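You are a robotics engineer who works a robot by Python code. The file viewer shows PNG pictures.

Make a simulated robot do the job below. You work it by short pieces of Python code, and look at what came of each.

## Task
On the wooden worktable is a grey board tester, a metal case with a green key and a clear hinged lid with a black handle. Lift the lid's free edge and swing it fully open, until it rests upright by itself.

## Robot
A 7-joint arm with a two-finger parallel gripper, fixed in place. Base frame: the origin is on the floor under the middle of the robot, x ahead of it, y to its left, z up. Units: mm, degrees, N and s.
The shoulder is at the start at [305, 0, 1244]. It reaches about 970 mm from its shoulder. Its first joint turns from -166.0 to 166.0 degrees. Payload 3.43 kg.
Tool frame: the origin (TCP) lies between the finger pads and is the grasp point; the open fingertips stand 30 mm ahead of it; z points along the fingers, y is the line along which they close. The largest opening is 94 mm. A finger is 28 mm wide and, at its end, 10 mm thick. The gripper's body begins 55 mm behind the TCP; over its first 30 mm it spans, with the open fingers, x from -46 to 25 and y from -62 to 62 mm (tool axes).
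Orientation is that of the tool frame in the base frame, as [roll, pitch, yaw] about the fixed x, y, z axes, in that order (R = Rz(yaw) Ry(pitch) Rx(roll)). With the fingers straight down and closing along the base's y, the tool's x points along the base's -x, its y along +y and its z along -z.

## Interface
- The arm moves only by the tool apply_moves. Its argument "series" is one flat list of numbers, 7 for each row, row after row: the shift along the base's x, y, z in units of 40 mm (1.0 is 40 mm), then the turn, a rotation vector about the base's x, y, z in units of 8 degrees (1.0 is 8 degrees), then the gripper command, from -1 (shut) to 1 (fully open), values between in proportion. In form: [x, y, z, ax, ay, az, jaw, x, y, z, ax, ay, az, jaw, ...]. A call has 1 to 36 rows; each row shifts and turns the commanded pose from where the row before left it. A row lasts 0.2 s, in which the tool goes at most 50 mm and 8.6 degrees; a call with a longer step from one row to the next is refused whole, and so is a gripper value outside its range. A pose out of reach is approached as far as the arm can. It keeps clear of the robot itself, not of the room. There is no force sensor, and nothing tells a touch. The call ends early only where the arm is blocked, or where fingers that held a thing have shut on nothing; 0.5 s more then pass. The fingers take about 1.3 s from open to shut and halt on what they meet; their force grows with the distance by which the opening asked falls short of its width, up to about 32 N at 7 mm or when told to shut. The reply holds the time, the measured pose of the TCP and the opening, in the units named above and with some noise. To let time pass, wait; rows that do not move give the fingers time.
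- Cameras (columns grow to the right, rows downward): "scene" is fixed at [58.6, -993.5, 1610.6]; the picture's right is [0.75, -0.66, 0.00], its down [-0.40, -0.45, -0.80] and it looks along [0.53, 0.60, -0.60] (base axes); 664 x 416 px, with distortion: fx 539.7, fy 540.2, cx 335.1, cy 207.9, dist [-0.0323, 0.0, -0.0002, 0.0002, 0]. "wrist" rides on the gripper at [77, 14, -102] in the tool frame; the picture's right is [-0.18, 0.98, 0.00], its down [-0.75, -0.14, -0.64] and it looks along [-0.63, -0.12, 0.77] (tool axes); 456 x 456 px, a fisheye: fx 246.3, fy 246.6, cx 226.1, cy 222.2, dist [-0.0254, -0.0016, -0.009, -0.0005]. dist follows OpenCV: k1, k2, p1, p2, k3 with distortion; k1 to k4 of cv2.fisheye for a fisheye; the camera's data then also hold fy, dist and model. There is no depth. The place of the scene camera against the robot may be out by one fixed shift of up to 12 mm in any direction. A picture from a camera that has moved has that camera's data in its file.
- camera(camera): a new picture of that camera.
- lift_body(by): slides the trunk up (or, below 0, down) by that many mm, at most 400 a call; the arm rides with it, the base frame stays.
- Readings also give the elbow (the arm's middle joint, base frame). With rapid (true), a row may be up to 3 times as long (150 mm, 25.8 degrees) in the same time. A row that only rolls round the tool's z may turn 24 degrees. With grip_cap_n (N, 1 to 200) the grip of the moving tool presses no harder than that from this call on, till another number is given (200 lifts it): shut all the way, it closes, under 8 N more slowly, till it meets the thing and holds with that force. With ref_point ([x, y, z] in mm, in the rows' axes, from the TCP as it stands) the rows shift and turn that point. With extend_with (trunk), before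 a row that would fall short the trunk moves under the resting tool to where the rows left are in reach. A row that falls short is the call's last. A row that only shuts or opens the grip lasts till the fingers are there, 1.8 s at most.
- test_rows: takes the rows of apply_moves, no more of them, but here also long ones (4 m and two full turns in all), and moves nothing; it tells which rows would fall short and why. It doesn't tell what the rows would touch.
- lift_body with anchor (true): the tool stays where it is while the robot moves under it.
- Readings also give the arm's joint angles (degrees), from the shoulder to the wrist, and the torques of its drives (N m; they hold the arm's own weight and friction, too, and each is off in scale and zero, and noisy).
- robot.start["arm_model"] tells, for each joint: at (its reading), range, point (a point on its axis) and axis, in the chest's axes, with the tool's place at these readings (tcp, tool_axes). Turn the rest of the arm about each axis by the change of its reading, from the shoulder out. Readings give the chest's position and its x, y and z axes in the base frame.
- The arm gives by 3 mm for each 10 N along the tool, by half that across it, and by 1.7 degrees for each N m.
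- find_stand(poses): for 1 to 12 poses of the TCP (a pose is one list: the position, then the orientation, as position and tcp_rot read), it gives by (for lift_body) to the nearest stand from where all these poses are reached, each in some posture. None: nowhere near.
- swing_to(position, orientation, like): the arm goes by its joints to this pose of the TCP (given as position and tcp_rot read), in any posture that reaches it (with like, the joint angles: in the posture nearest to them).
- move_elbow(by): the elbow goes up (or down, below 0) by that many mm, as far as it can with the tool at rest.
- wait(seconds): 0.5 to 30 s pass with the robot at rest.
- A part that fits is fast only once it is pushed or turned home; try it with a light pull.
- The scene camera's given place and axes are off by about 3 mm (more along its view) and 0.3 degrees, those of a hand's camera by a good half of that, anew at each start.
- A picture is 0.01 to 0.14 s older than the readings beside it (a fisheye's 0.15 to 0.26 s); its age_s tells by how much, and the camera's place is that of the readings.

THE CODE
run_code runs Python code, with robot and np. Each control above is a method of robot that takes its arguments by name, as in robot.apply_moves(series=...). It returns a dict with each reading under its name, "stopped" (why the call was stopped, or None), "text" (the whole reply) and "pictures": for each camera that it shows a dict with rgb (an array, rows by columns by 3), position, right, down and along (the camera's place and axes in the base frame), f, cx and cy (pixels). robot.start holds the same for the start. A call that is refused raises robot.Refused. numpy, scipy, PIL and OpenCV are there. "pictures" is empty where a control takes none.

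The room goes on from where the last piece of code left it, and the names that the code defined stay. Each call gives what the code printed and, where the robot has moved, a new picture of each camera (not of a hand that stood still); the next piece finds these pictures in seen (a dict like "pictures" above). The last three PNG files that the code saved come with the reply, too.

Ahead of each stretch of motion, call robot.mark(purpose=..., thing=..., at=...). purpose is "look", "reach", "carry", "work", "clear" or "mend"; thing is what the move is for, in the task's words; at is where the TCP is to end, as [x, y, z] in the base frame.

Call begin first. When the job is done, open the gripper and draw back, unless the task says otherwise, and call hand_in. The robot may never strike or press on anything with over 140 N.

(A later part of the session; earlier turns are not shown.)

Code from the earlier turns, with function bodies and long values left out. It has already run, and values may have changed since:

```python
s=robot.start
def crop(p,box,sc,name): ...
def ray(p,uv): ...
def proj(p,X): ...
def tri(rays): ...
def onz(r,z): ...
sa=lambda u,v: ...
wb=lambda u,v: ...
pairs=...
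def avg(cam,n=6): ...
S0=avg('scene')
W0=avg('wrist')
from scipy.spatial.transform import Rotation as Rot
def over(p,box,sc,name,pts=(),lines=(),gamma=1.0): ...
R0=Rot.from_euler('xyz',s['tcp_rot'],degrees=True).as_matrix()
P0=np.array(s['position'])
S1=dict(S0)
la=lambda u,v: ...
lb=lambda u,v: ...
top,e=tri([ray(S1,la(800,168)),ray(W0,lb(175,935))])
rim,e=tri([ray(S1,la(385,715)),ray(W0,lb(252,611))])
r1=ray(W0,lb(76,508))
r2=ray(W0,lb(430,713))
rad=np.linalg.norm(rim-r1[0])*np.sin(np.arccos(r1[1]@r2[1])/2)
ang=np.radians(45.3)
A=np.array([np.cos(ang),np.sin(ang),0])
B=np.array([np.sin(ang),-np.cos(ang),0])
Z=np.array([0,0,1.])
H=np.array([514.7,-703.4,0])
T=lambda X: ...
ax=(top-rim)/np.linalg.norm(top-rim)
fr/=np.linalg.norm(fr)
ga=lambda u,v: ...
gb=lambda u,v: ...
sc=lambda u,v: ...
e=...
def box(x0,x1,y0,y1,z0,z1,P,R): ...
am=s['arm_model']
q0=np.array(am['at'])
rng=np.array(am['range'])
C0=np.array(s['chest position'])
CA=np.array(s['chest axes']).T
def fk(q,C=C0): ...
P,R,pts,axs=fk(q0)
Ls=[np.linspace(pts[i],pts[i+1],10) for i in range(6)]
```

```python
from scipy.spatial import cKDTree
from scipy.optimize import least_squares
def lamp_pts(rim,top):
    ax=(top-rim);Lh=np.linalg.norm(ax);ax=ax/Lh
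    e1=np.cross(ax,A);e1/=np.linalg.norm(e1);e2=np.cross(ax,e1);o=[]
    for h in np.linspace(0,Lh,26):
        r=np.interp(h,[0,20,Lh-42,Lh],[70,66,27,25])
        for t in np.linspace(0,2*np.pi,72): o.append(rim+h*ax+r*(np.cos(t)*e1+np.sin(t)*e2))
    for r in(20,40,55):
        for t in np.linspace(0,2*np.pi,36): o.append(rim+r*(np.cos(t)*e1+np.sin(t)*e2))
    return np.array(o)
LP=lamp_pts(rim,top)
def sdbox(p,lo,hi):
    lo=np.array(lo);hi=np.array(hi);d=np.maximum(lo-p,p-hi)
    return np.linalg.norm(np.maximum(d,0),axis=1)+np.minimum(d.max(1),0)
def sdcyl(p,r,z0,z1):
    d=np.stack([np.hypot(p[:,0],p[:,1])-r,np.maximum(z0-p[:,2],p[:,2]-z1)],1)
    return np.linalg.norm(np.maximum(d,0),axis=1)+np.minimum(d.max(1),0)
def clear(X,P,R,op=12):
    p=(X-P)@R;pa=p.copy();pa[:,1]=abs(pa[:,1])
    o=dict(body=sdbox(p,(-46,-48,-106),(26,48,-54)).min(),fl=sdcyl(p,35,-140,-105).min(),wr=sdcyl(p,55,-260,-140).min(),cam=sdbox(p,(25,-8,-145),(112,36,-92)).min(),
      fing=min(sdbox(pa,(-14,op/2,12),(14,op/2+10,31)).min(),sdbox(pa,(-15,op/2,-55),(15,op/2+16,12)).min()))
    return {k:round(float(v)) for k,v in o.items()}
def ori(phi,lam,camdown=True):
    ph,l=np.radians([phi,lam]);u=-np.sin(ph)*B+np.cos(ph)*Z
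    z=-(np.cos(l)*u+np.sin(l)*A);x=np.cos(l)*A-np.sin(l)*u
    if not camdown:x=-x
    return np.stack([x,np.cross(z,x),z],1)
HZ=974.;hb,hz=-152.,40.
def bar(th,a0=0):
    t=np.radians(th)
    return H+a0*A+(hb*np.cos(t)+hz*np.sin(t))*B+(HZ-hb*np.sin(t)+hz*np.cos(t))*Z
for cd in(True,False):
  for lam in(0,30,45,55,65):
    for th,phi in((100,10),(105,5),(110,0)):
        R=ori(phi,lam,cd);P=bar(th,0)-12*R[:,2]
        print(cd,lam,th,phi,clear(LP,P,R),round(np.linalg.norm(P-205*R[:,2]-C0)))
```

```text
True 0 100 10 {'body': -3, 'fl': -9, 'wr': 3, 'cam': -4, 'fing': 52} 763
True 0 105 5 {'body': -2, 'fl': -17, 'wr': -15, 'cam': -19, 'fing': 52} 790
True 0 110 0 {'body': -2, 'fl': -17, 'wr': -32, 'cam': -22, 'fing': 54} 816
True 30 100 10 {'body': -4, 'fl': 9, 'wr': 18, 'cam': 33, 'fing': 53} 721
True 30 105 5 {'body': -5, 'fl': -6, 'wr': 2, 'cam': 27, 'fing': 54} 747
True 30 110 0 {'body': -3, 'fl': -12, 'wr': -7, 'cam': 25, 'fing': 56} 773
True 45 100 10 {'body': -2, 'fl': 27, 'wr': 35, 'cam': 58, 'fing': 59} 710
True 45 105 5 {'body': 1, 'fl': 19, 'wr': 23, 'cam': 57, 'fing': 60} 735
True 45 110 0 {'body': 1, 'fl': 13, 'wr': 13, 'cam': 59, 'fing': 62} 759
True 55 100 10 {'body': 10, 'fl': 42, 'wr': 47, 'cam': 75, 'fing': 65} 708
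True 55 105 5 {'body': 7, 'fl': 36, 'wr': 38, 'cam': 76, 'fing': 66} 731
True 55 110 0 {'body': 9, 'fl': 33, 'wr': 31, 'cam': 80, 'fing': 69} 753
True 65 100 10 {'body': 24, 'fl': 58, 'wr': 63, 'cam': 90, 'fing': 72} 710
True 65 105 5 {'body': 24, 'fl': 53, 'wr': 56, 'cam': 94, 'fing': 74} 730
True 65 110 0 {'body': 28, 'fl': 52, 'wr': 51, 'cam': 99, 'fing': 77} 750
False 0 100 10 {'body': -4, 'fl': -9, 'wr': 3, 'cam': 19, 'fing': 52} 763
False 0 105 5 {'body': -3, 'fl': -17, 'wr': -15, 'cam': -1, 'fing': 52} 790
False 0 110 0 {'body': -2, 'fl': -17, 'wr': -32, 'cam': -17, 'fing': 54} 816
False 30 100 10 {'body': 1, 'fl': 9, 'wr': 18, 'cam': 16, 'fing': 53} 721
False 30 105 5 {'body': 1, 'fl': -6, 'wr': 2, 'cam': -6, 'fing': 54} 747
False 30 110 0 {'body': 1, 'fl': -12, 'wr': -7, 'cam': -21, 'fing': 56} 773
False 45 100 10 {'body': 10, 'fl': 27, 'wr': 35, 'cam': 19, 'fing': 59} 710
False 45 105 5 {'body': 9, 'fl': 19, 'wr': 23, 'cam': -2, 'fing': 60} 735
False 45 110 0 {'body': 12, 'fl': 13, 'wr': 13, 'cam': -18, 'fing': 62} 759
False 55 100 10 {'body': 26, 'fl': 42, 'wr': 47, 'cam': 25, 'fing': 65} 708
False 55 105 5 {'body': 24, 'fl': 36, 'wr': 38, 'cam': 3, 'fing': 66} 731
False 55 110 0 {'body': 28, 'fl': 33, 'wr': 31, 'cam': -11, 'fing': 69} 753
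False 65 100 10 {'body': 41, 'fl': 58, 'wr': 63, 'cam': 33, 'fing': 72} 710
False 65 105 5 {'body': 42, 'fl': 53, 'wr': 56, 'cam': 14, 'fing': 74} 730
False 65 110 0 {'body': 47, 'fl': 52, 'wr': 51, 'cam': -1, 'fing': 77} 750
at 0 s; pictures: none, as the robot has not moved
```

```python
def rows_from(P,R,poses,jaws):
    out=[]
    for (Pn,Rn),j in zip(poses,jaws):
        out+=list((Pn-P)/40)+list(np.degrees(Rot.from_matrix(Rn@R.T).as_rotvec())/8)+[j]
        P,R=Pn,Rn
    return [float(x) for x in out]
def interp(P,R,P2,R2,n,ease=True):
    rv=Rot.from_matrix(R2@R.T).as_rotvec();o=[]
    for i in range(1,n+1):
        t=i/n
        if ease:t=.5*t+.5*(3*t*t-2*t**3)
        o.append((P+(P2-P)*t,Rot.from_rotvec(rv*t).as_matrix()@R))
    return o
jaw=lambda w:w/47.-1
LAM=65;D=22;a0=0
def gp(th,phi):
    R=ori(phi,LAM);return bar(th,a0)-D*R[:,2],R
Pg,Rg=gp(0,20)
ug=-np.sin(np.radians(20))*B+np.cos(np.radians(20))*Z
Ppre=Pg+90*ug+30*A
print(Pg,Ppre,np.degrees(Rot.from_matrix(Rg@R0.T).as_rotvec()),Rot.from_matrix(Rg).as_euler('xyz',degrees=True))
path=interp(P0,R0,Ppre,Rg,18,False)+[(Pg,Rg)]+[gp(t,20-20*t/105) for t in range(10,111,10)]
r=robot.test_rows(series=rows_from(P0,R0,path,[0]*len(path)));print(r['text'])
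def ik(P,R,q,C=C0):
    def f(x):
        p,r,_,_=fk(x,C)
        return np.r_[p-P,np.degrees(Rot.from_matrix(r@R.T).as_rotvec())*5,(x-q)*.05]
    o=least_squares(f,np.clip(q,rng[:,0]+.01,rng[:,1]-.01),bounds=(rng[:,0],rng[:,1]));return o.x,np.linalg.norm(o.fun[:6])
q=q0
for P,R in path:
    q,e=ik(P,R,q);print(q.round(),round(e,1),T(fk(q)[2][3]))
```

```text
[ 418.42298716 -580.07476501 1022.73688776] [ 417.64513183 -537.09901666 1107.30922363] [ -68.07253536  -53.36145571 -126.2035016 ] [139.2640826   58.39166942   9.04127306]
would fall short: row 1, 2, 3, 4, 5, 6, 7, 8, 9, 10, 11, 12, 13, 14, 15, 16, 17, 18, 19, 20, 21, 22, 23, 24, 25, 26, 27, 28, 29, 30 (row 1: the arm would meet the robot's body; short by 6.0 mm and 4.0 degrees; another posture of the arm reaches the last pose; with extend_with the robot looks for a place from which the rows are in reach)
[ 18. 106.  60. 127.  63. 103.  35.] 0.0 [ 494.6 -287.4 1374.1]
[ 18. 105.  61. 129.  69. 103.  41.] 0.0 [ 492.  -283.5 1365.9]
[ 19. 103.  61. 131.  75. 102.  48.] 0.0 [ 491.6 -280.5 1356.8]
[ 19. 102.  62. 133.  81. 101.  55.] 0.0 [ 493.5 -278.2 1346.8]
[ 18. 101.  63. 135.  87.  99.  62.] 0.0 [ 497.5 -276.8 1335.6]
[ 17.  99.  65. 137.  93.  96.  69.] 0.0 [ 503.6 -276.5 1323.3]
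[ 16.  97.  67. 139. 100.  93.  76.] 0.0 [ 511.7 -277.2 1309.6]
[ 15.  95.  69. 140. 106.  89.  84.] 0.0 [ 521.5 -279.3 1294.6]
[ 13.  93.  71. 141. 112.  85.  92.] 0.0 [ 532.5 -282.8 1278.4]
[ 11.  91.  74. 141. 117.  79. 100.] 0.0 [ 544.3 -287.7 1261.4]
[  9.  89.  77. 141. 122.  73. 109.] 0.0 [ 556.1 -293.9 1244.5]
[  7.  87.  80. 140. 125.  66. 118.] 0.0 [ 567.1 -300.9 1229. ]
[  5.  85.  83. 138. 128.  59. 127.] 0.0 [ 576.8 -308.  1216.9]
[  4.  85.  86. 136. 128.  50. 137.] 0.0 [ 584.5 -313.8 1210.5]
[  3.  85.  89. 133. 127.  41. 147.] 0.0 [ 589.4 -317.2 1212.5]
[  3.  88.  93. 129. 124.  31. 157.] 0.0 [ 590.5 -316.8 1227.2]
[  4.  94.  99. 125. 120.  17. 167.] 0.0 [ 583.2 -311.7 1264.4]
[  8. 103. 109. 120. 121.   1. 169.] 0.1 [ 556.5 -303.4 1324.9]
[ 15.  93. 114. 110. 125.  -0. 172.] 0.0 [ 520.7 -275.6 1251.3]
[ 17. 100. 116. 109. 123.  -5. 167.] 0.0 [ 507.4 -273.6 1298.1]
[ 20. 107. 120. 107. 122. -11. 160.] 0.0 [ 487.7 -275.2 1343.8]
[ 23. 113. 124. 103. 123. -18. 152.] 0.0 [ 465.5 -279.2 1379.9]
[ 26. 117. 129.  99. 125. -24. 144.] 0.0 [ 443.8 -282.7 1403.6]
[ 29. 119. 133.  93. 127. -30. 137.] 0.0 [ 423.8 -283.5 1415.3]
[ 32. 119. 137.  87. 129. -35. 130.] 0.0 [ 405.4 -281.  1416.6]
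[ 35. 118. 140.  79. 132. -41. 123.] 0.0 [ 388.  -275.3 1408.9]
[ 38. 116. 143.  71. 134. -46. 117.] 0.0 [ 370.8 -267.3 1392.7]
[ 41. 112. 146.  61. 136. -51. 111.] 0.0 [ 353.  -258.1 1368.1]
[ 44. 107. 147.  49. 140. -57. 105.] 0.0 [ 335.8 -248.8 1332.1]
[ 48. 100. 147.  33. 144. -64.  98.] 0.1 [ 311.4 -242.6 1280.4]
at 0 s; pictures: scene, wrist
```

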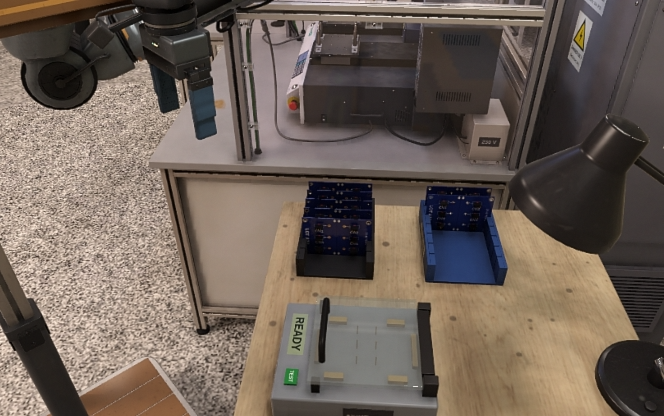

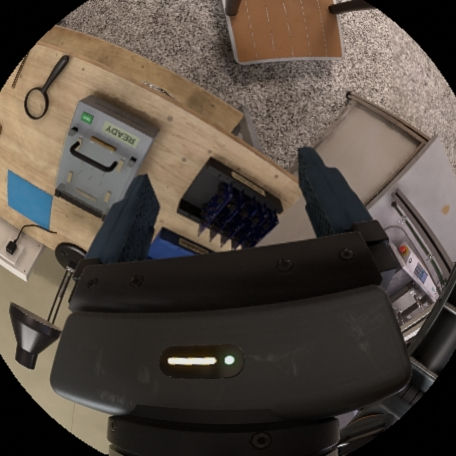

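```python
def wpath(P,R,P2,R2,n,L=205,pw=1.0,rw=1.0):
    rv=Rot.from_matrix(R2@R.T).as_rotvec();o=[]
    W1=P-L*R[:,2];W2=P2-L*R2[:,2]
    v=np.minimum(1,np.minimum(np.arange(1,n+1)/3,np.arange(n,0,-1)/3));ts=np.cumsum(v)/v.sum()
    for t in ts:
        Rn=Rot.from_rotvec(rv*t**rw).as_matrix()@R
        o.append((W1+(W2-W1)*(1-(1-min(t,1))**pw)+L*Rn[:,2],Rn))
    return o
LAM=62;a0=-4
for phi0 in(20,10):
  Pg,Rg=gp(0,phi0)
  ug=-np.sin(np.radians(phi0))*B+np.cos(np.radians(phi0))*Z
  Ppre=Pg+80*ug+50*A
  for L,pw in((205,1),(120,1.3),(205,1.4),(0,1.6)):
    path=wpath(P0,R0,Ppre,Rg,22,L,pw)+[(Pg,Rg)]+[gp(t,phi0-phi0*t/105) for t in range(10,111,10)]
    r=robot.test_rows(series=rows_from(P0,R0,path,[0]*len(path)));print(phi0,L,pw,r['text'])
print(r.keys())
print(robot.find_stand(poses=[list(map(float,list(P)+list(Rot.from_matrix(R).as_euler('xyz',degrees=True)))) for P,R in path[-12:]])['text'])
```

```text
20 205 1 every row is in reach
20 120 1.3 every row is in reach
20 205 1.4 every row is in reach
20 0 1.6 would fall short: row 28 (row 28: the arm would meet the robot's body; short by 9.0 mm and 1.0 degrees; another posture of the arm reaches the last pose; with extend_with the robot looks for a place from which the rows are in reach)
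10 205 1 every row is in reach
10 120 1.3 would fall short: row 20 (row 20: the arm would meet the robot's body; short by 4.0 mm and 6.0 degrees; another posture of the arm reaches the last pose; with extend_with the robot looks for a place from which the rows are in reach)
10 205 1.4 every row is in reach
10 0 1.6 every row is in reach
dict_keys(['stopped', 'text', 'every row is in reach', 'pictures'])
by: None
at 0 s; pictures: scene, wrist
```

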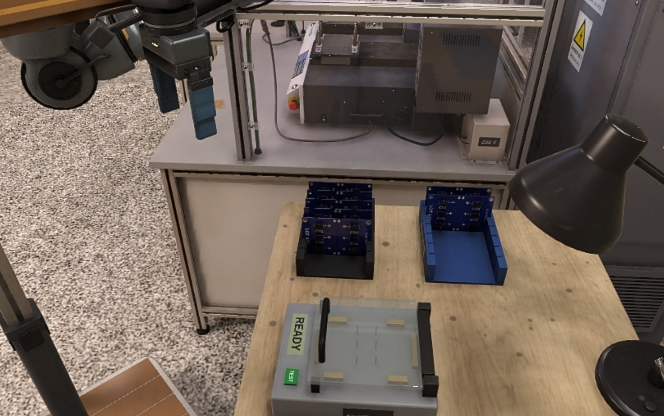

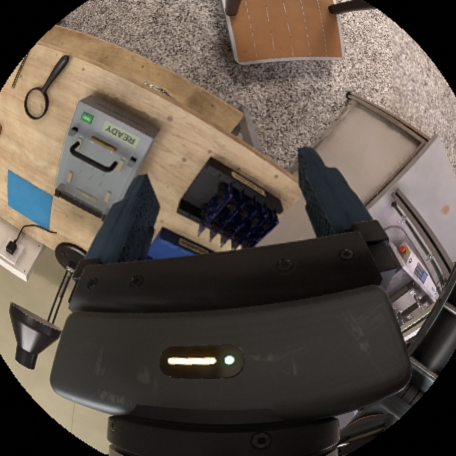

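```python
for k,a,b in[('bench corner',(299,322),(1310,405)),('post foot',(478,318),(1187,570)),('estop',(586,208),(1208,748))]:
    X,e=tri([ray(S1,sc(*a)),ray(W0,gb(*b))]);print(k,T(X),e)
phi0=20
Pg,Rg=gp(0,phi0);ug=-np.sin(np.radians(phi0))*B+np.cos(np.radians(phi0))*Z
Ppre=Pg+70*ug+35*A
p1=wpath(P0,R0,Ppre,Rg,22,205,1.2)
path=p1+[(Pg,Rg)]+[gp(t,phi0-phi0*t/105) for t in range(10,111,10)]
print(robot.test_rows(series=rows_from(P0,R0,path,[0]*len(path)))['text'])
U=lambda a,b,z:H+a*A+b*B+z*Z
RK=np.array([U(a,b,z) for a in range(210,420,10) for b in range(-230,190,10) for z in([945] if a<260 else [995])])
CS=np.array([U(a,b,960) for a in range(-90,95,5) for b in range(-220,15,5)]+[U(a,b,982) for a in range(-78,79,4) for b in range(-172,10,4)])
q=q0
for P,R in path:
    q,e=ik(P,R,q);print(T(P),q.round(),T(fk(q)[2][3]),min(clear(LP,P,R).values()),min(clear(RK,P,R).values()),min(clear(CS,P,R,36).values()))
rw=np.array(rows_from(P0,R0,p1,[0]*22)).reshape(-1,7);print(np.linalg.norm(rw[:,:3],axis=1).max()*40,np.linalg.norm(rw[:,3:6],axis=1).max()*8)
```

```text
bench corner [ 712.9 -692.   826.6] [1.6, 1.6]
post foot [ 763.2 -452.6  809.3] [1.5, 1.5]
estop [1032.5 -330.7  846.7] [6.5, 6.5]
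every row is in reach
[ 160.7 -348.7 1270.8] [ 17. 106.  60. 126.  60. 103.  32.] [ 500.8 -290.3 1375.2] 389 282 303
[ 161.7 -333.3 1259.3] [ 17. 104.  61. 127.  65. 104.  37.] [ 504.2 -287.6 1363.4] 375 265 289
[ 161.9 -310.7 1243. ] [ 16. 102.  63. 127.  72. 103.  45.] [ 509.8 -285.  1346.9] 355 242 267
[ 160.6 -288.8 1228. ] [ 15. 100.  64. 128.  78. 102.  54.] [ 515.7 -283.6 1331.6] 337 223 246
[ 157.7 -267.9 1214.2] [ 14.  98.  66. 129.  85. 100.  62.] [ 521.7 -283.2 1317.3] 320 209 227
[ 153.6 -248.3 1201.5] [ 14.  96.  68. 129.  91.  98.  70.] [ 527.6 -283.6 1303.8] 306 198 210
[ 148.2 -230.2 1189.9] [ 13.  95.  70. 129.  97.  95.  78.] [ 533.3 -284.5 1290.8] 293 189 193
[ 141.7 -213.6 1179.2] [ 12.  93.  72. 129. 102.  91.  86.] [ 538.7 -285.8 1278.2] 283 184 178
[ 134.4 -198.9 1169.5] [ 11.  91.  74. 129. 107.  87.  93.] [ 543.7 -287.6 1265.7] 275 182 164
[ 126.4 -186.1 1160.6] [ 10.  90.  76. 129. 112.  82. 100.] [ 548.3 -289.6 1253.4] 267 182 152
[ 117.9 -175.2 1152.3] [ 10.  88.  78. 128. 115.  77. 108.] [ 552.5 -291.8 1241.3] 258 172 142
[ 109.2 -166.5 1144.7] [  9.  87.  80. 128. 118.  72. 115.] [ 556.3 -294.4 1229.7] 248 150 133
[ 100.4 -159.9 1137.5] [  8.  85.  81. 127. 121.  67. 122.] [ 559.8 -297.1 1219. ] 238 131 124
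[  91.8 -155.4 1130.6] [  8.  84.  83. 126. 122.  61. 129.] [ 563.1 -299.9 1209.5] 230 117 117
[  83.6 -153.  1124. ] [  7.  83.  85. 125. 123.  56. 137.] [ 566.1 -302.6 1202. ] 224 106 111
[  75.8 -152.7 1117.6] [  7.  83.  87. 124. 123.  50. 145.] [ 569.  -305.1 1197. ] 221 97 106
[  68.9 -154.3 1111.3] [  6.  83.  89. 123. 122.  44. 153.] [ 571.6 -307.  1195.6] 220 91 99
[  62.8 -157.8 1105.1] [  6.  84.  91. 122. 120.  37. 162.] [ 574.  -308.1 1198.8] 223 87 91
[  57.7 -163.2 1099.1] [  6.  85.  94. 121. 116.  30. 171.] [ 575.6 -308.  1207.9] 228 80 85
[  53.6 -170.2 1093.5] [  7.  95. 103. 120. 115.  15. 172.] [ 568.  -302.2 1272.8] 236 73 79
[  51.4 -176.  1090.4] [  9. 100. 108. 120. 117.   7. 172.] [ 556.8 -299.8 1306.4] 243 70 77
[  50.4 -179.5 1089.5] [  9. 102. 110. 119. 118.   4. 172.] [ 551.1 -299.  1319.3] 247 69 77
[  15.4 -155.5 1023.7] [ 16.  94. 113. 111. 124.   4. 172.] [ 515.7 -273.5 1255.4] 249 48 7
[  15.4 -146.  1049.6] [ 18. 101. 116. 109. 121.  -2. 167.] [ 500.  -272.  1307.5] 225 68 33
[  15.4 -132.  1073.5] [ 21. 109. 121. 107. 120.  -9. 160.] [ 476.3 -275.5 1358.8] 200 79 58
[  15.4 -114.2 1094.7] [ 25. 115. 126. 104. 121. -17. 151.] [ 450.7 -281.7 1397.2] 172 93 80
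[  15.4  -92.9 1112.4] [ 28. 119. 131.  99. 123. -23. 143.] [ 427.4 -286.7 1420.4] 144 107 98
[  15.4  -68.9 1126.3] [ 32. 121. 136.  93. 126. -29. 135.] [ 407.1 -288.3 1430.8] 116 118 113
[  15.4  -42.9 1135.8] [ 35. 122. 140.  87. 129. -35. 128.] [ 389.1 -285.8 1430.5] 87 127 121
[  15.4  -15.6 1140.8] [ 38. 120. 143.  79. 132. -40. 121.] [ 372.5 -279.8 1421.1] 60 131 125
[  15.4   12.1 1140.9] [ 41. 118. 147.  70. 134. -46. 115.] [ 356.3 -271.2 1403.4] 37 131 125
[  15.4   39.5 1136.3] [ 43. 113. 147.  61. 139. -50. 108.] [ 344.9 -260.2 1374.3] 22 127 124
[  15.4   65.6 1127.1] [ 45. 108. 147.  49. 143. -56. 102.] [ 329.7 -250.  1336.3] 17 120 121
[  15.4   89.7 1113.5] [ 49. 100. 147.  32. 148. -64.  95.] [ 304.4 -243.6 1282.8] 21 108 118
27.87378379814259 7.598045659875456
at 0 s; pictures: scene, wrist
```

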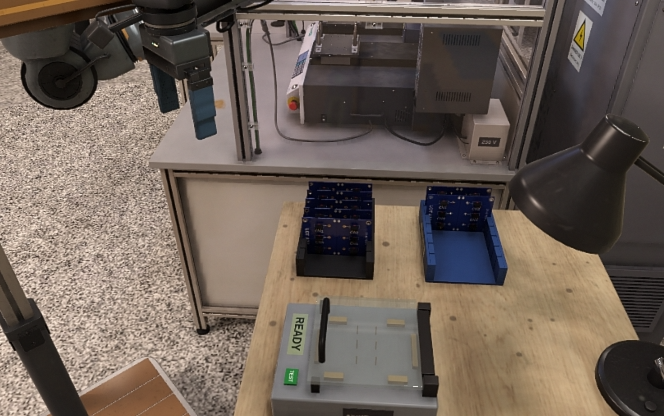

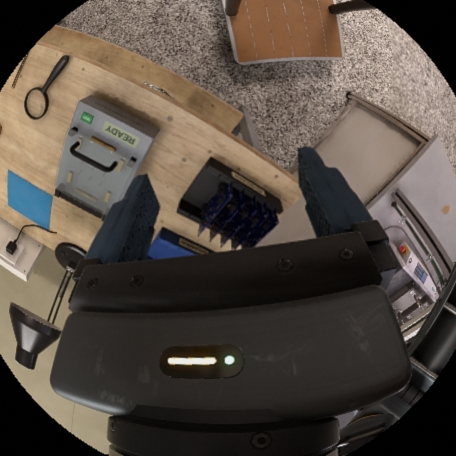

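```python
robot.mark(purpose="reach",thing="black handle of the tester's lid",at=[float(x) for x in Pg.round()])
js=[jaw(w) for w in np.interp(np.arange(22),[0,6,16,21],[94,94,36,36])]
r=robot.apply_moves(series=rows_from(P0,R0,p1,js));print(r['text'])
Pc,Rc=p1[-1]
print(Pc,Rot.from_matrix(Rc).as_euler('xyz',degrees=True))
W1=avg('wrist');S2=avg('scene');S2['position']=S1['position']
over(W1,(60,0,400,280),4,'a.png',gamma=.8)
over(S2,(200,100,500,416),4,'b.png',gamma=.7)
```

```text
clock: 5.6
position: [419.5, -541.4, 1091.4]
tcp_rot: [142.3, 56.3, 12.9]
gripper_width: 36.4
joint angles: [9.3, 102.1, 108.6, 120.0, 118.9, 4.7, 170.7]
joint torques: [-1.26, 20.57, -10.67, 0.48, 0.11, -0.95, 0.01]
elbow: [689.4, -98.2, 1319.2]
joints allow a turn about the tool's z of: [40.0, -360.0]
trunk travel left (down, up): [-359.0, 131.0]
chest position: [307.1, -0.7, 1243.6]
chest axes: [[1.0, 0.0, -0.0015], [0.0, 1.0, 0.0004], [0.0015, -0.0004, 1.0]]
[ 422.59860088 -541.31703914 1089.48398065] [142.21442219  56.06786508  12.54899811]
at 6 s; pictures: scene, wrist, a.png, b.png
```

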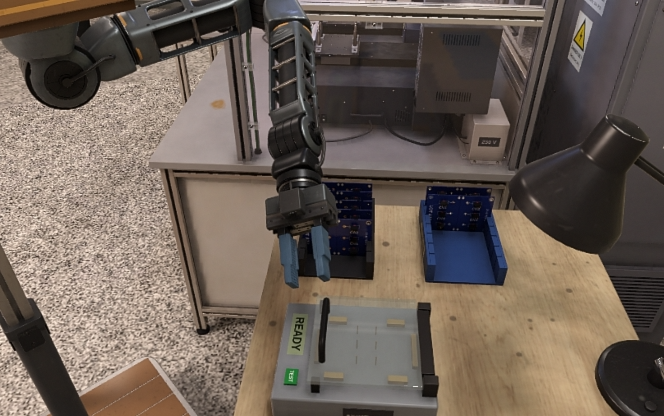

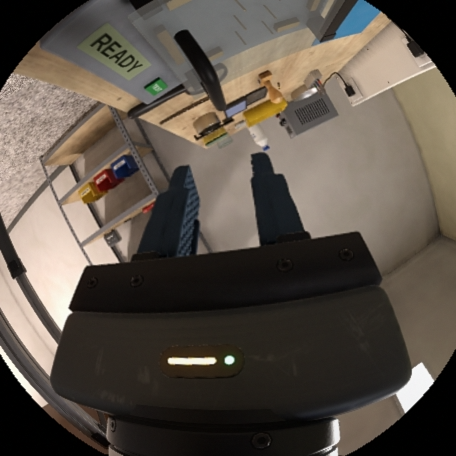

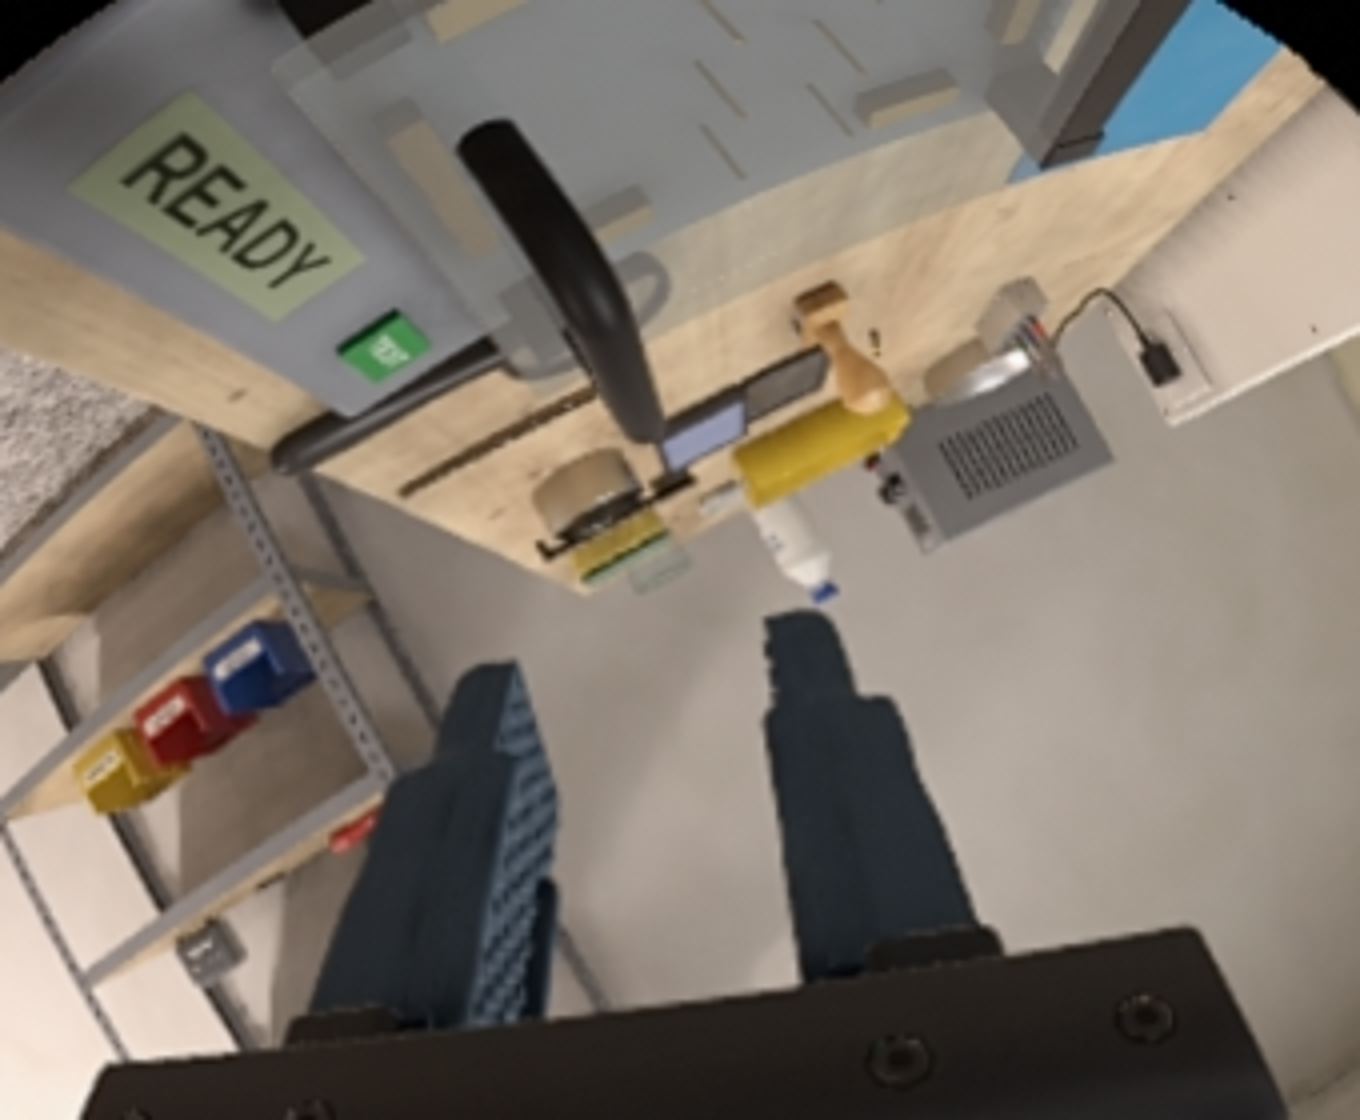

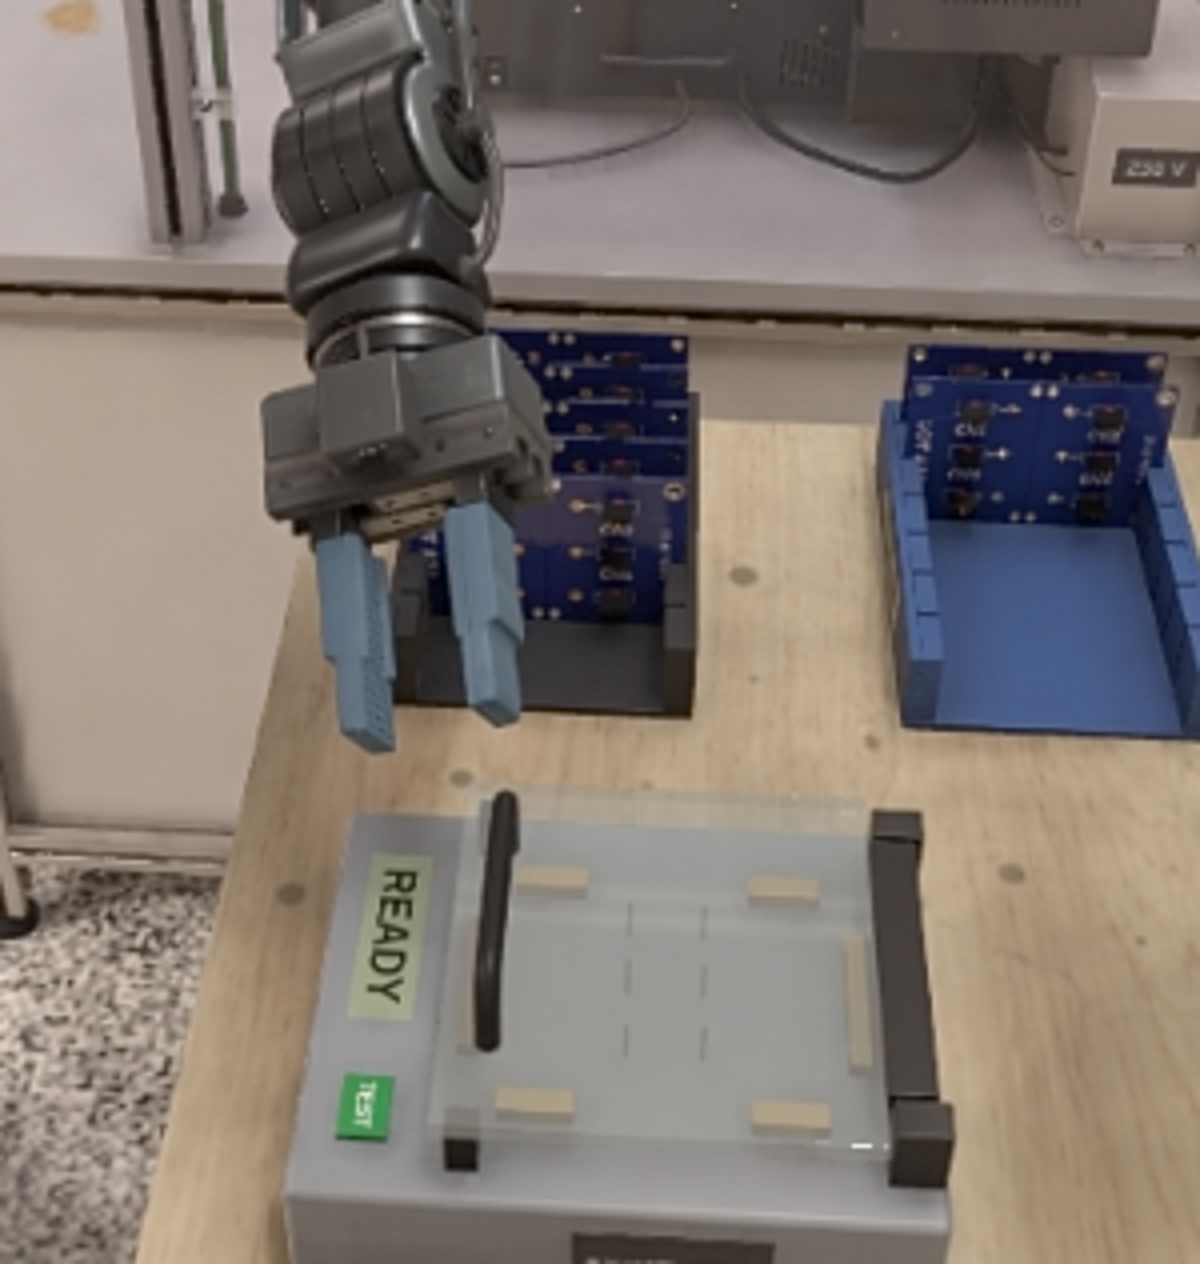

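```python
c=robot.camera(camera='wrist');print(c['text'])
print({a:b for a,b in W1.items() if a!='rgb'})
P1=np.array(r['position']);R1=Rot.from_euler('xyz',r['tcp_rot'],degrees=True).as_matrix()
print(R1.T@(W1['position']-P1),R0.T@(W0['position']-P0), fk(np.array(r['joint angles']))[0])
w1=lambda u,v:(60+u/4-.5,v/4-.5)
third={'key':(387,350),'ready_c1':(66,187),'ready_c2':(191,91),'ready_c3':(366,259),'ready_c4':(276,322),'case_front_near':(345,418),'pad fn':(618,222),'pad bn':(910,106),'handle far foot':(488,145),'hinge near':(1076,152)}
for k,cc in third.items():
    a,b=pairs[k]
    X,e=tri([ray(W1,w1(*cc)),ray(W0,wb(*b))]);X2,e2=tri([ray(W1,w1(*cc)),ray(W0,wb(*b)),ray(S1,sa(*a))]);print(k,T(X),e,T(X2),e2)
def handle_line(hb=-152,z=1014,a1=-45.5,a2=46,zl=981,rc=10):
    o=[U(a1,hb,zl)]+[U(a1+rc-rc*np.cos(t),hb,z-rc+rc*np.sin(t)) for t in np.linspace(0,np.pi/2,6)]+[U(0,hb,z)]+[U(a2-rc+rc*np.sin(t),hb,z-rc+rc*np.cos(t)) for t in np.linspace(0,np.pi/2,6)]+[U(a2,hb,zl)]
    return o
Ls=[handle_line(),np.linspace(U(-75,0,982),U(75,0,982),10)]
over(W1,(120,0,260,130),8,'a.png',lines=Ls,gamma=.6)
over(W1,(280,0,380,60),12,'b.png',lines=Ls,gamma=.6)
over(W0,(40,80,180,230),8,'c.png',lines=Ls,gamma=.7)
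```

```text
taken
{'position': array([ 522.2, -464.9, 1076.9]), 'right': array([ 0.5599, -0.6714,  0.4855]), 'down': array([-0.1753,  0.4767,  0.8614]), 'along': array([-0.8098, -0.5674,  0.1491]), 'f': 246.3, 'cx': 226.1, 'cy': 222.2, 'fy': 246.6, 'dist': array([-0.0254, -0.0016, -0.009 , -0.0005]), 'model': 'fisheye', 'age_s': 0.206}
[  77.08367148   13.84033461 -102.3540069 ] [  77.97877766   16.5        -102.36405734] [ 418.20938564 -540.90928543 1094.21640445]
key [ -53.4 -198.1  958.6] [0.2, 0.2] [ -54.6 -196.9  957.1] [1.7, 0.4, 1.7]
ready_c1 [  65.2 -209.6  954.6] [0.4, 0.4] [  65.7 -208.6  955. ] [1.1, 1.1, 1.8]
ready_c2 [  65.9 -185.8  955.6] [0.4, 0.4] [  65.9 -184.6  955.1] [1.1, 1.1, 1.9]
ready_c3 [ -13.7 -186.3  955.4] [0.1, 0.1] [ -14.4 -184.9  954.2] [1.6, 0.8, 2.1]
ready_c4 [ -12.7 -209.4  956.9] [0.6, 0.6] [ -13.9 -208.2  955.2] [2.0, 0.4, 1.8]
case_front_near [ -83.8 -221.8  955.3] [1.7, 1.7] [ -87.7 -220.4  951.4] [3.8, 2.2, 2.6]
pad fn [ -51.5 -134.1  959.6] [1.7, 1.7] [ -50.7 -134.4  960.3] [1.6, 1.9, 0.5]
pad bn [-51.1 -48.2 962.9] [0.9, 0.9] [-52.9 -45.2 961. ] [2.4, 0.8, 2.2]
handle far foot [  46.4 -155.2  986.4] [0.9, 0.9] [  45.6 -153.2  984.8] [1.9, 1.9, 2.6]
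hinge near [-67.1  -4.1 984.9] [0.1, 0.1] [-68.8  -1.4 983.4] [1.4, 1.2, 1.5]
at 6 s; pictures: a.png, b.png, c.png
```

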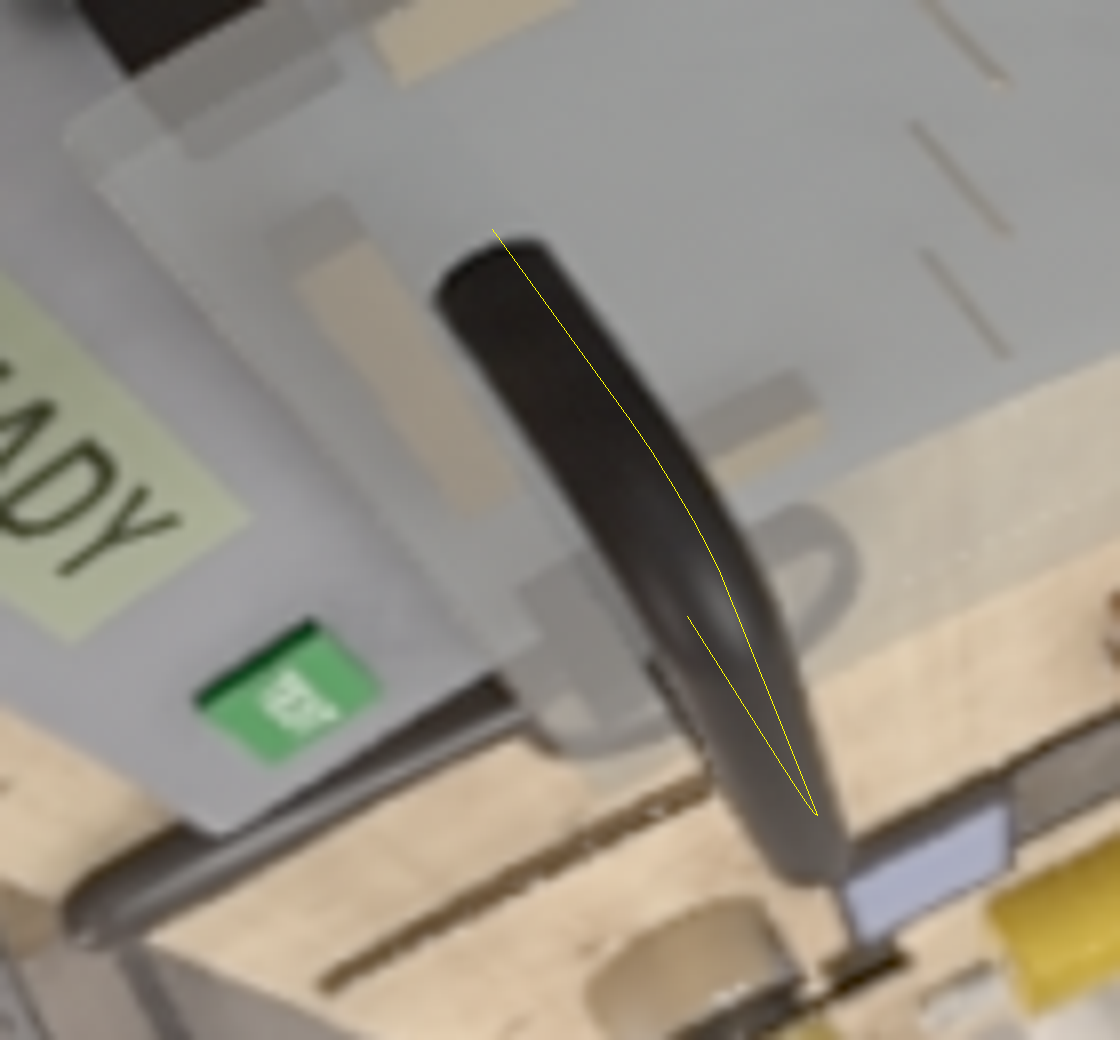

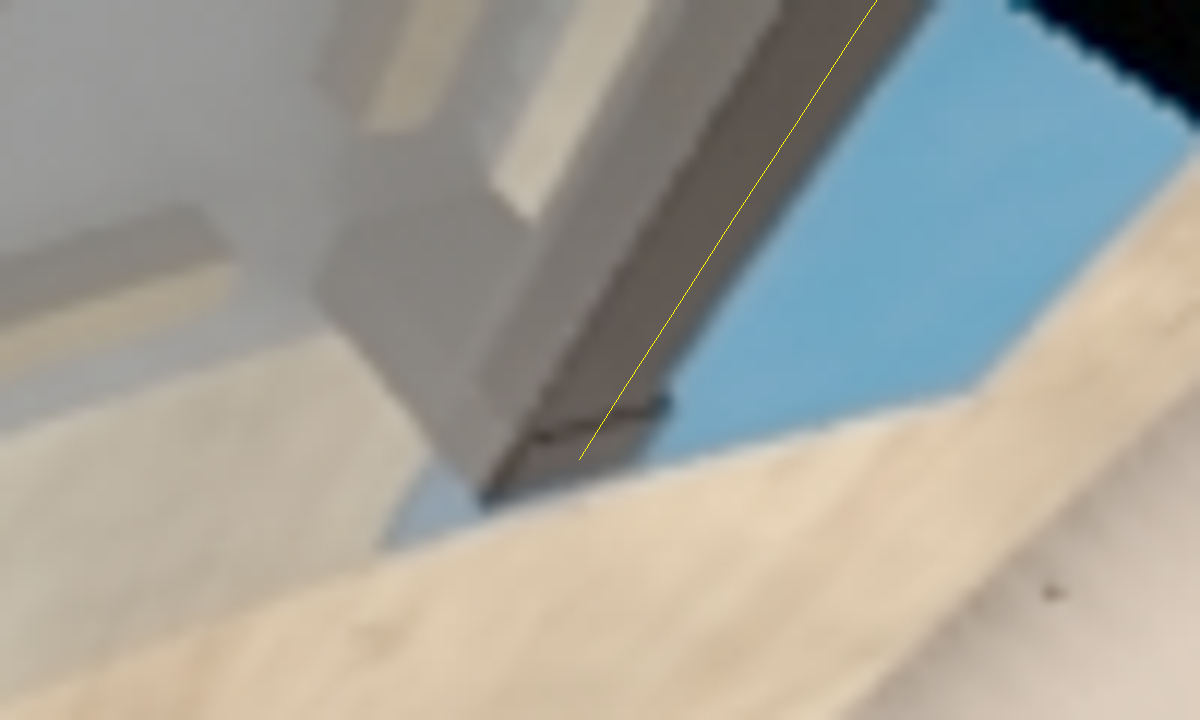

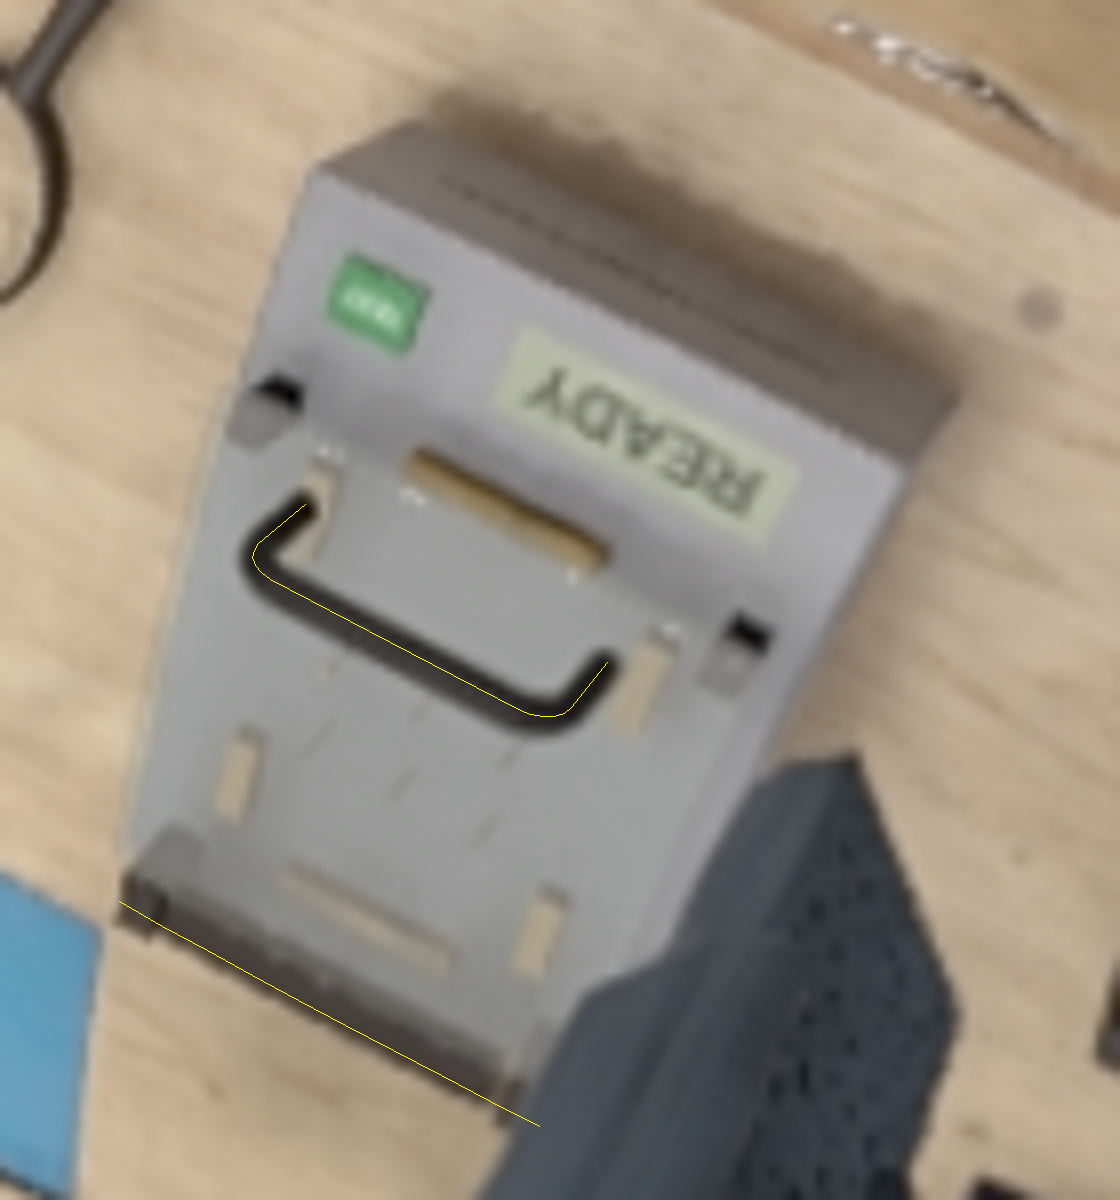

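```python
RT=np.stack([A,B,Z],1)
def lbox(a0_,a1,b0,b1,z0,z1):
    return [np.concatenate([np.linspace(L[i],L[i+1],6) for i in range(len(L)-1)]) for L in box(a0_,a1,b0,b1,z0,z1,H,RT)]
Ls=[handle_line(-154.2,1018.5,-44.5,46,984)]+lbox(-77,-61,-10.5,5.5,955.5,984)+lbox(61,77,-10.5,5.5,955.5,984)
over(W1,(120,0,260,130),8,'a.png',lines=Ls+lbox(-78,78,-170,-10.5,978,984),gamma=.6)
over(W1,(280,0,380,60),12,'b.png',lines=Ls+lbox(-60,60,-10.5,5.5,975,986),gamma=.6)
S3=dict(S0);S3['position']=S1['position']-2.3*B+3*Z
over(S3,(255,276,455,416),6,'c.png',lines=Ls,gamma=.6)
```

```text
at 6 s; pictures: a.png, b.png, c.png
```

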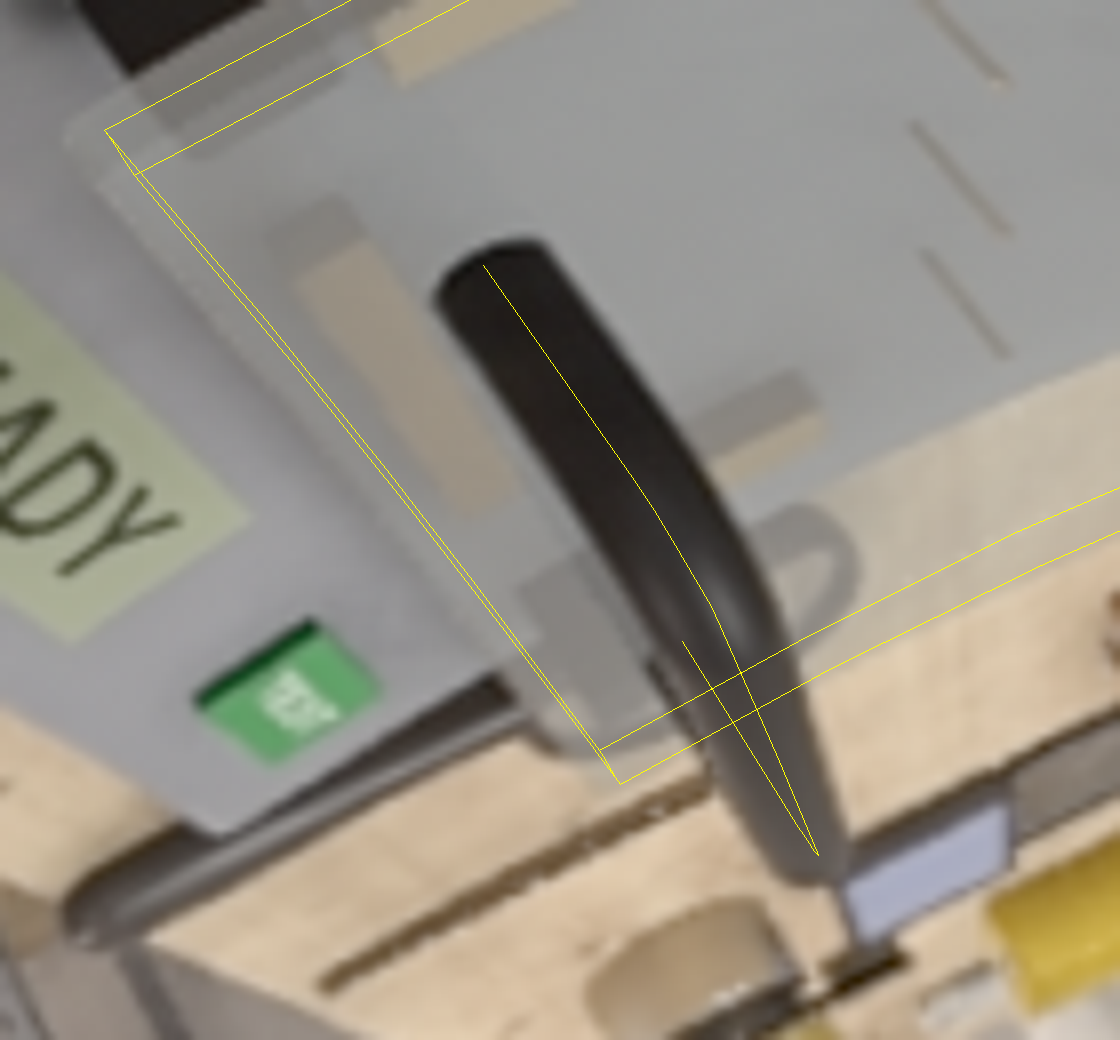

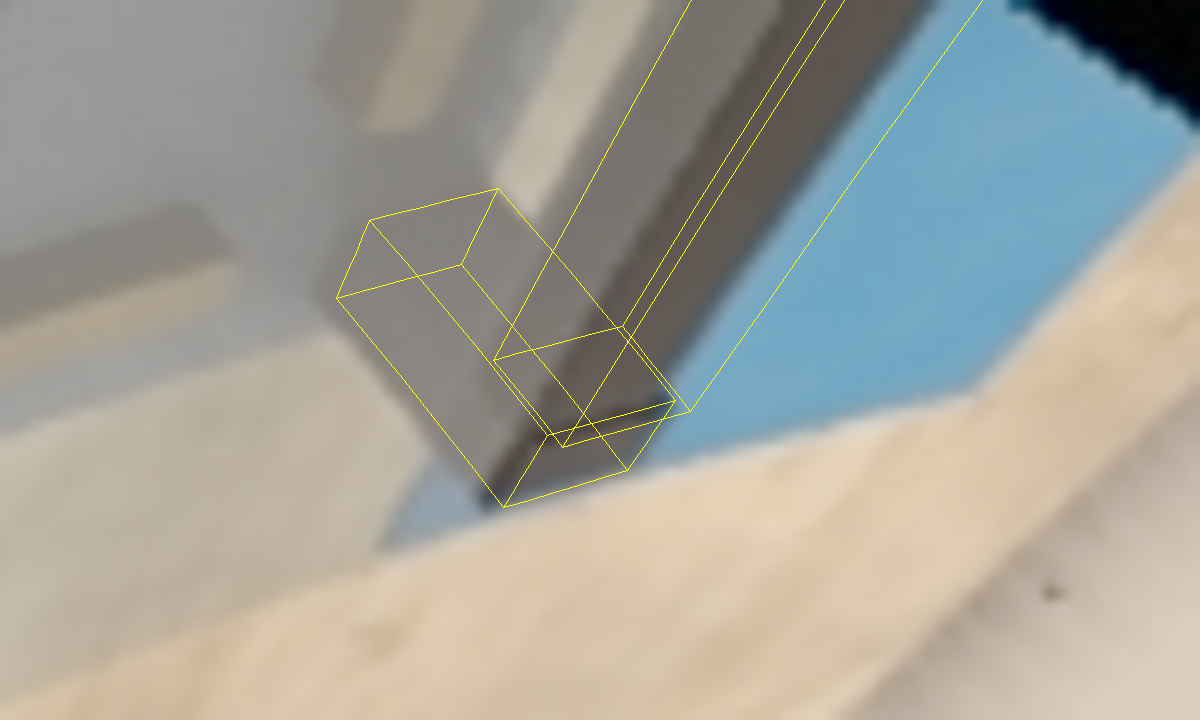

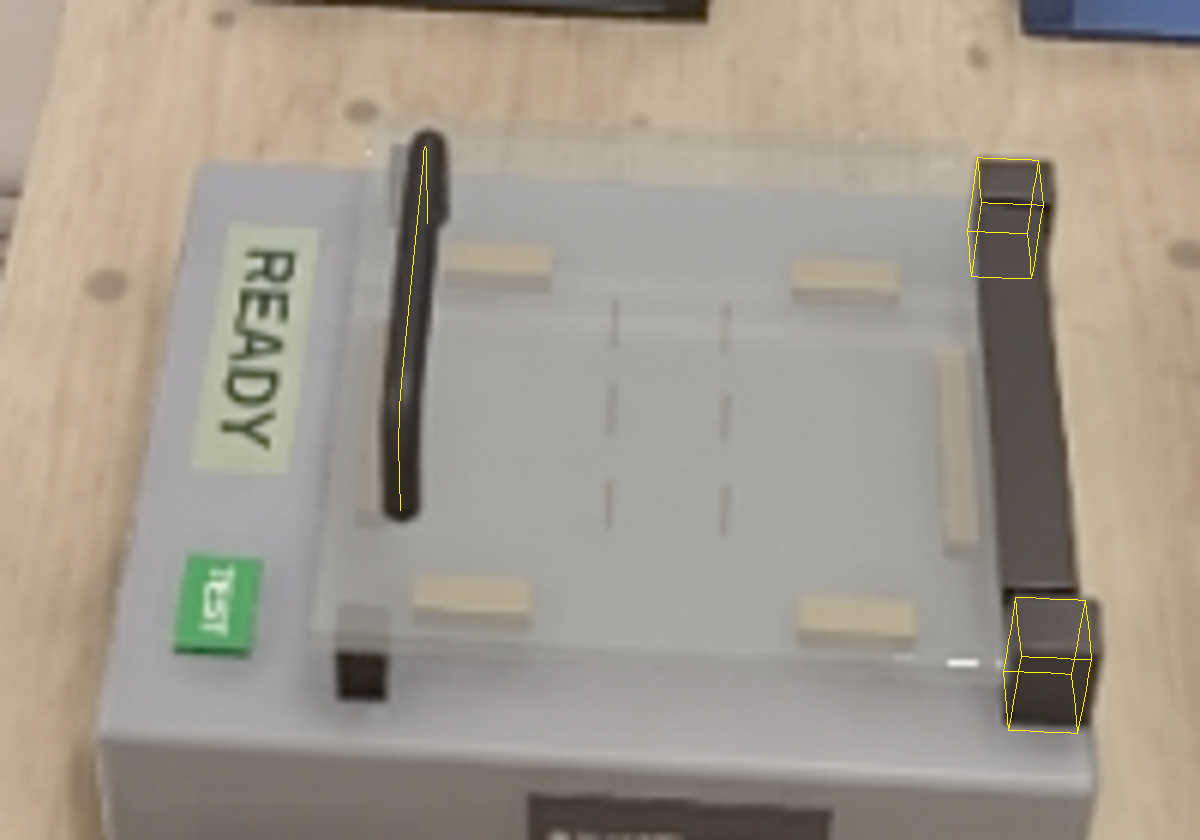

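```python
HB=-2.5;HZ=979.;hb,hz=-151.7,39.5
def bar(th,a0=0):
    t=np.radians(th)
    return H+a0*A+(HB+hb*np.cos(t)+hz*np.sin(t))*B+(HZ-hb*np.sin(t)+hz*np.cos(t))*Z
Mc=lambda W:np.stack([W['right'],W['down'],W['along']],1)
RCT=Rot.from_matrix(np.array([R0.T@Mc(W0),R1.T@Mc(W1)])).mean().as_matrix()
def tcp(W):
    R=Rot.from_matrix(Mc(W)@RCT.T).as_matrix();return W['position']-R@np.array([77.2,14.1,-102.2]),R
Pa,Ra=tcp(W1);print(Pa,np.degrees(Rot.from_matrix(Rg@Ra.T).as_rotvec()))
Pg,Rg=gp(0,20)
p2=interp(Pa,Ra,Pg,Rg,7)
path=p2+[gp(t,20-20*t/100) for t in range(5,111,5)]
t=robot.test_rows(series=rows_from(Pa,Ra,path,[jaw(36)]*len(path)))['text'];print(t)
if t.startswith('every'):
    r=robot.apply_moves(series=rows_from(Pa,Ra,p2,[jaw(36)]*7));print(r['text'])
    W2=avg('wrist',3);S2=avg('scene',3);S2['position']=S3['position']
    Pa,Ra=tcp(W2);print(T(Pa),T(Pg),np.degrees(Rot.from_matrix(Rg@Ra.T).as_rotvec()))
    Ls=[handle_line(-154.2,1018.5,-44.5,46,984)]+box(-14,14,18,28,12,30,Pa,Ra)+box(-14,14,-28,-18,12,30,Pa,Ra)
    over(W2,(120,60,340,280),5,'a.png',lines=Ls,gamma=.6)
    over(S2,(255,220,455,416),5,'b.png',lines=Ls,gamma=.7)
```

```text
[ 419.2063546  -540.94992783 1091.46734308] [ 0.0147753  -0.22437554 -0.18153917]
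every row is in reach
clock: 8.1
position: [414.5, -580.4, 1029.6]
tcp_rot: [142.3, 55.7, 12.1]
gripper_width: 36.4
joint angles: [16.2, 95.8, 113.8, 111.2, 135.7, 2.9, 159.3]
joint torques: [-0.67, 22.44, -10.62, 1.02, 0.05, -0.8, 0.15]
elbow: [680.3, -147.3, 1269.9]
joints allow a turn about the tool's z of: [40.0, -360.0]
trunk travel left (down, up): [-359.0, 131.0]
chest position: [308.0, -0.6, 1244.1]
chest axes: [[1.0, 0.0, -0.0015], [0.0, 1.0, 0.0005], [0.0015, -0.0005, 1.0]]
[  18.2 -157.5 1029. ] [  15.4 -157.7 1028.2] [-0.13427928  0.37976755  0.34663669]
at 8 s; pictures: scene, wrist, a.png, b.png
```

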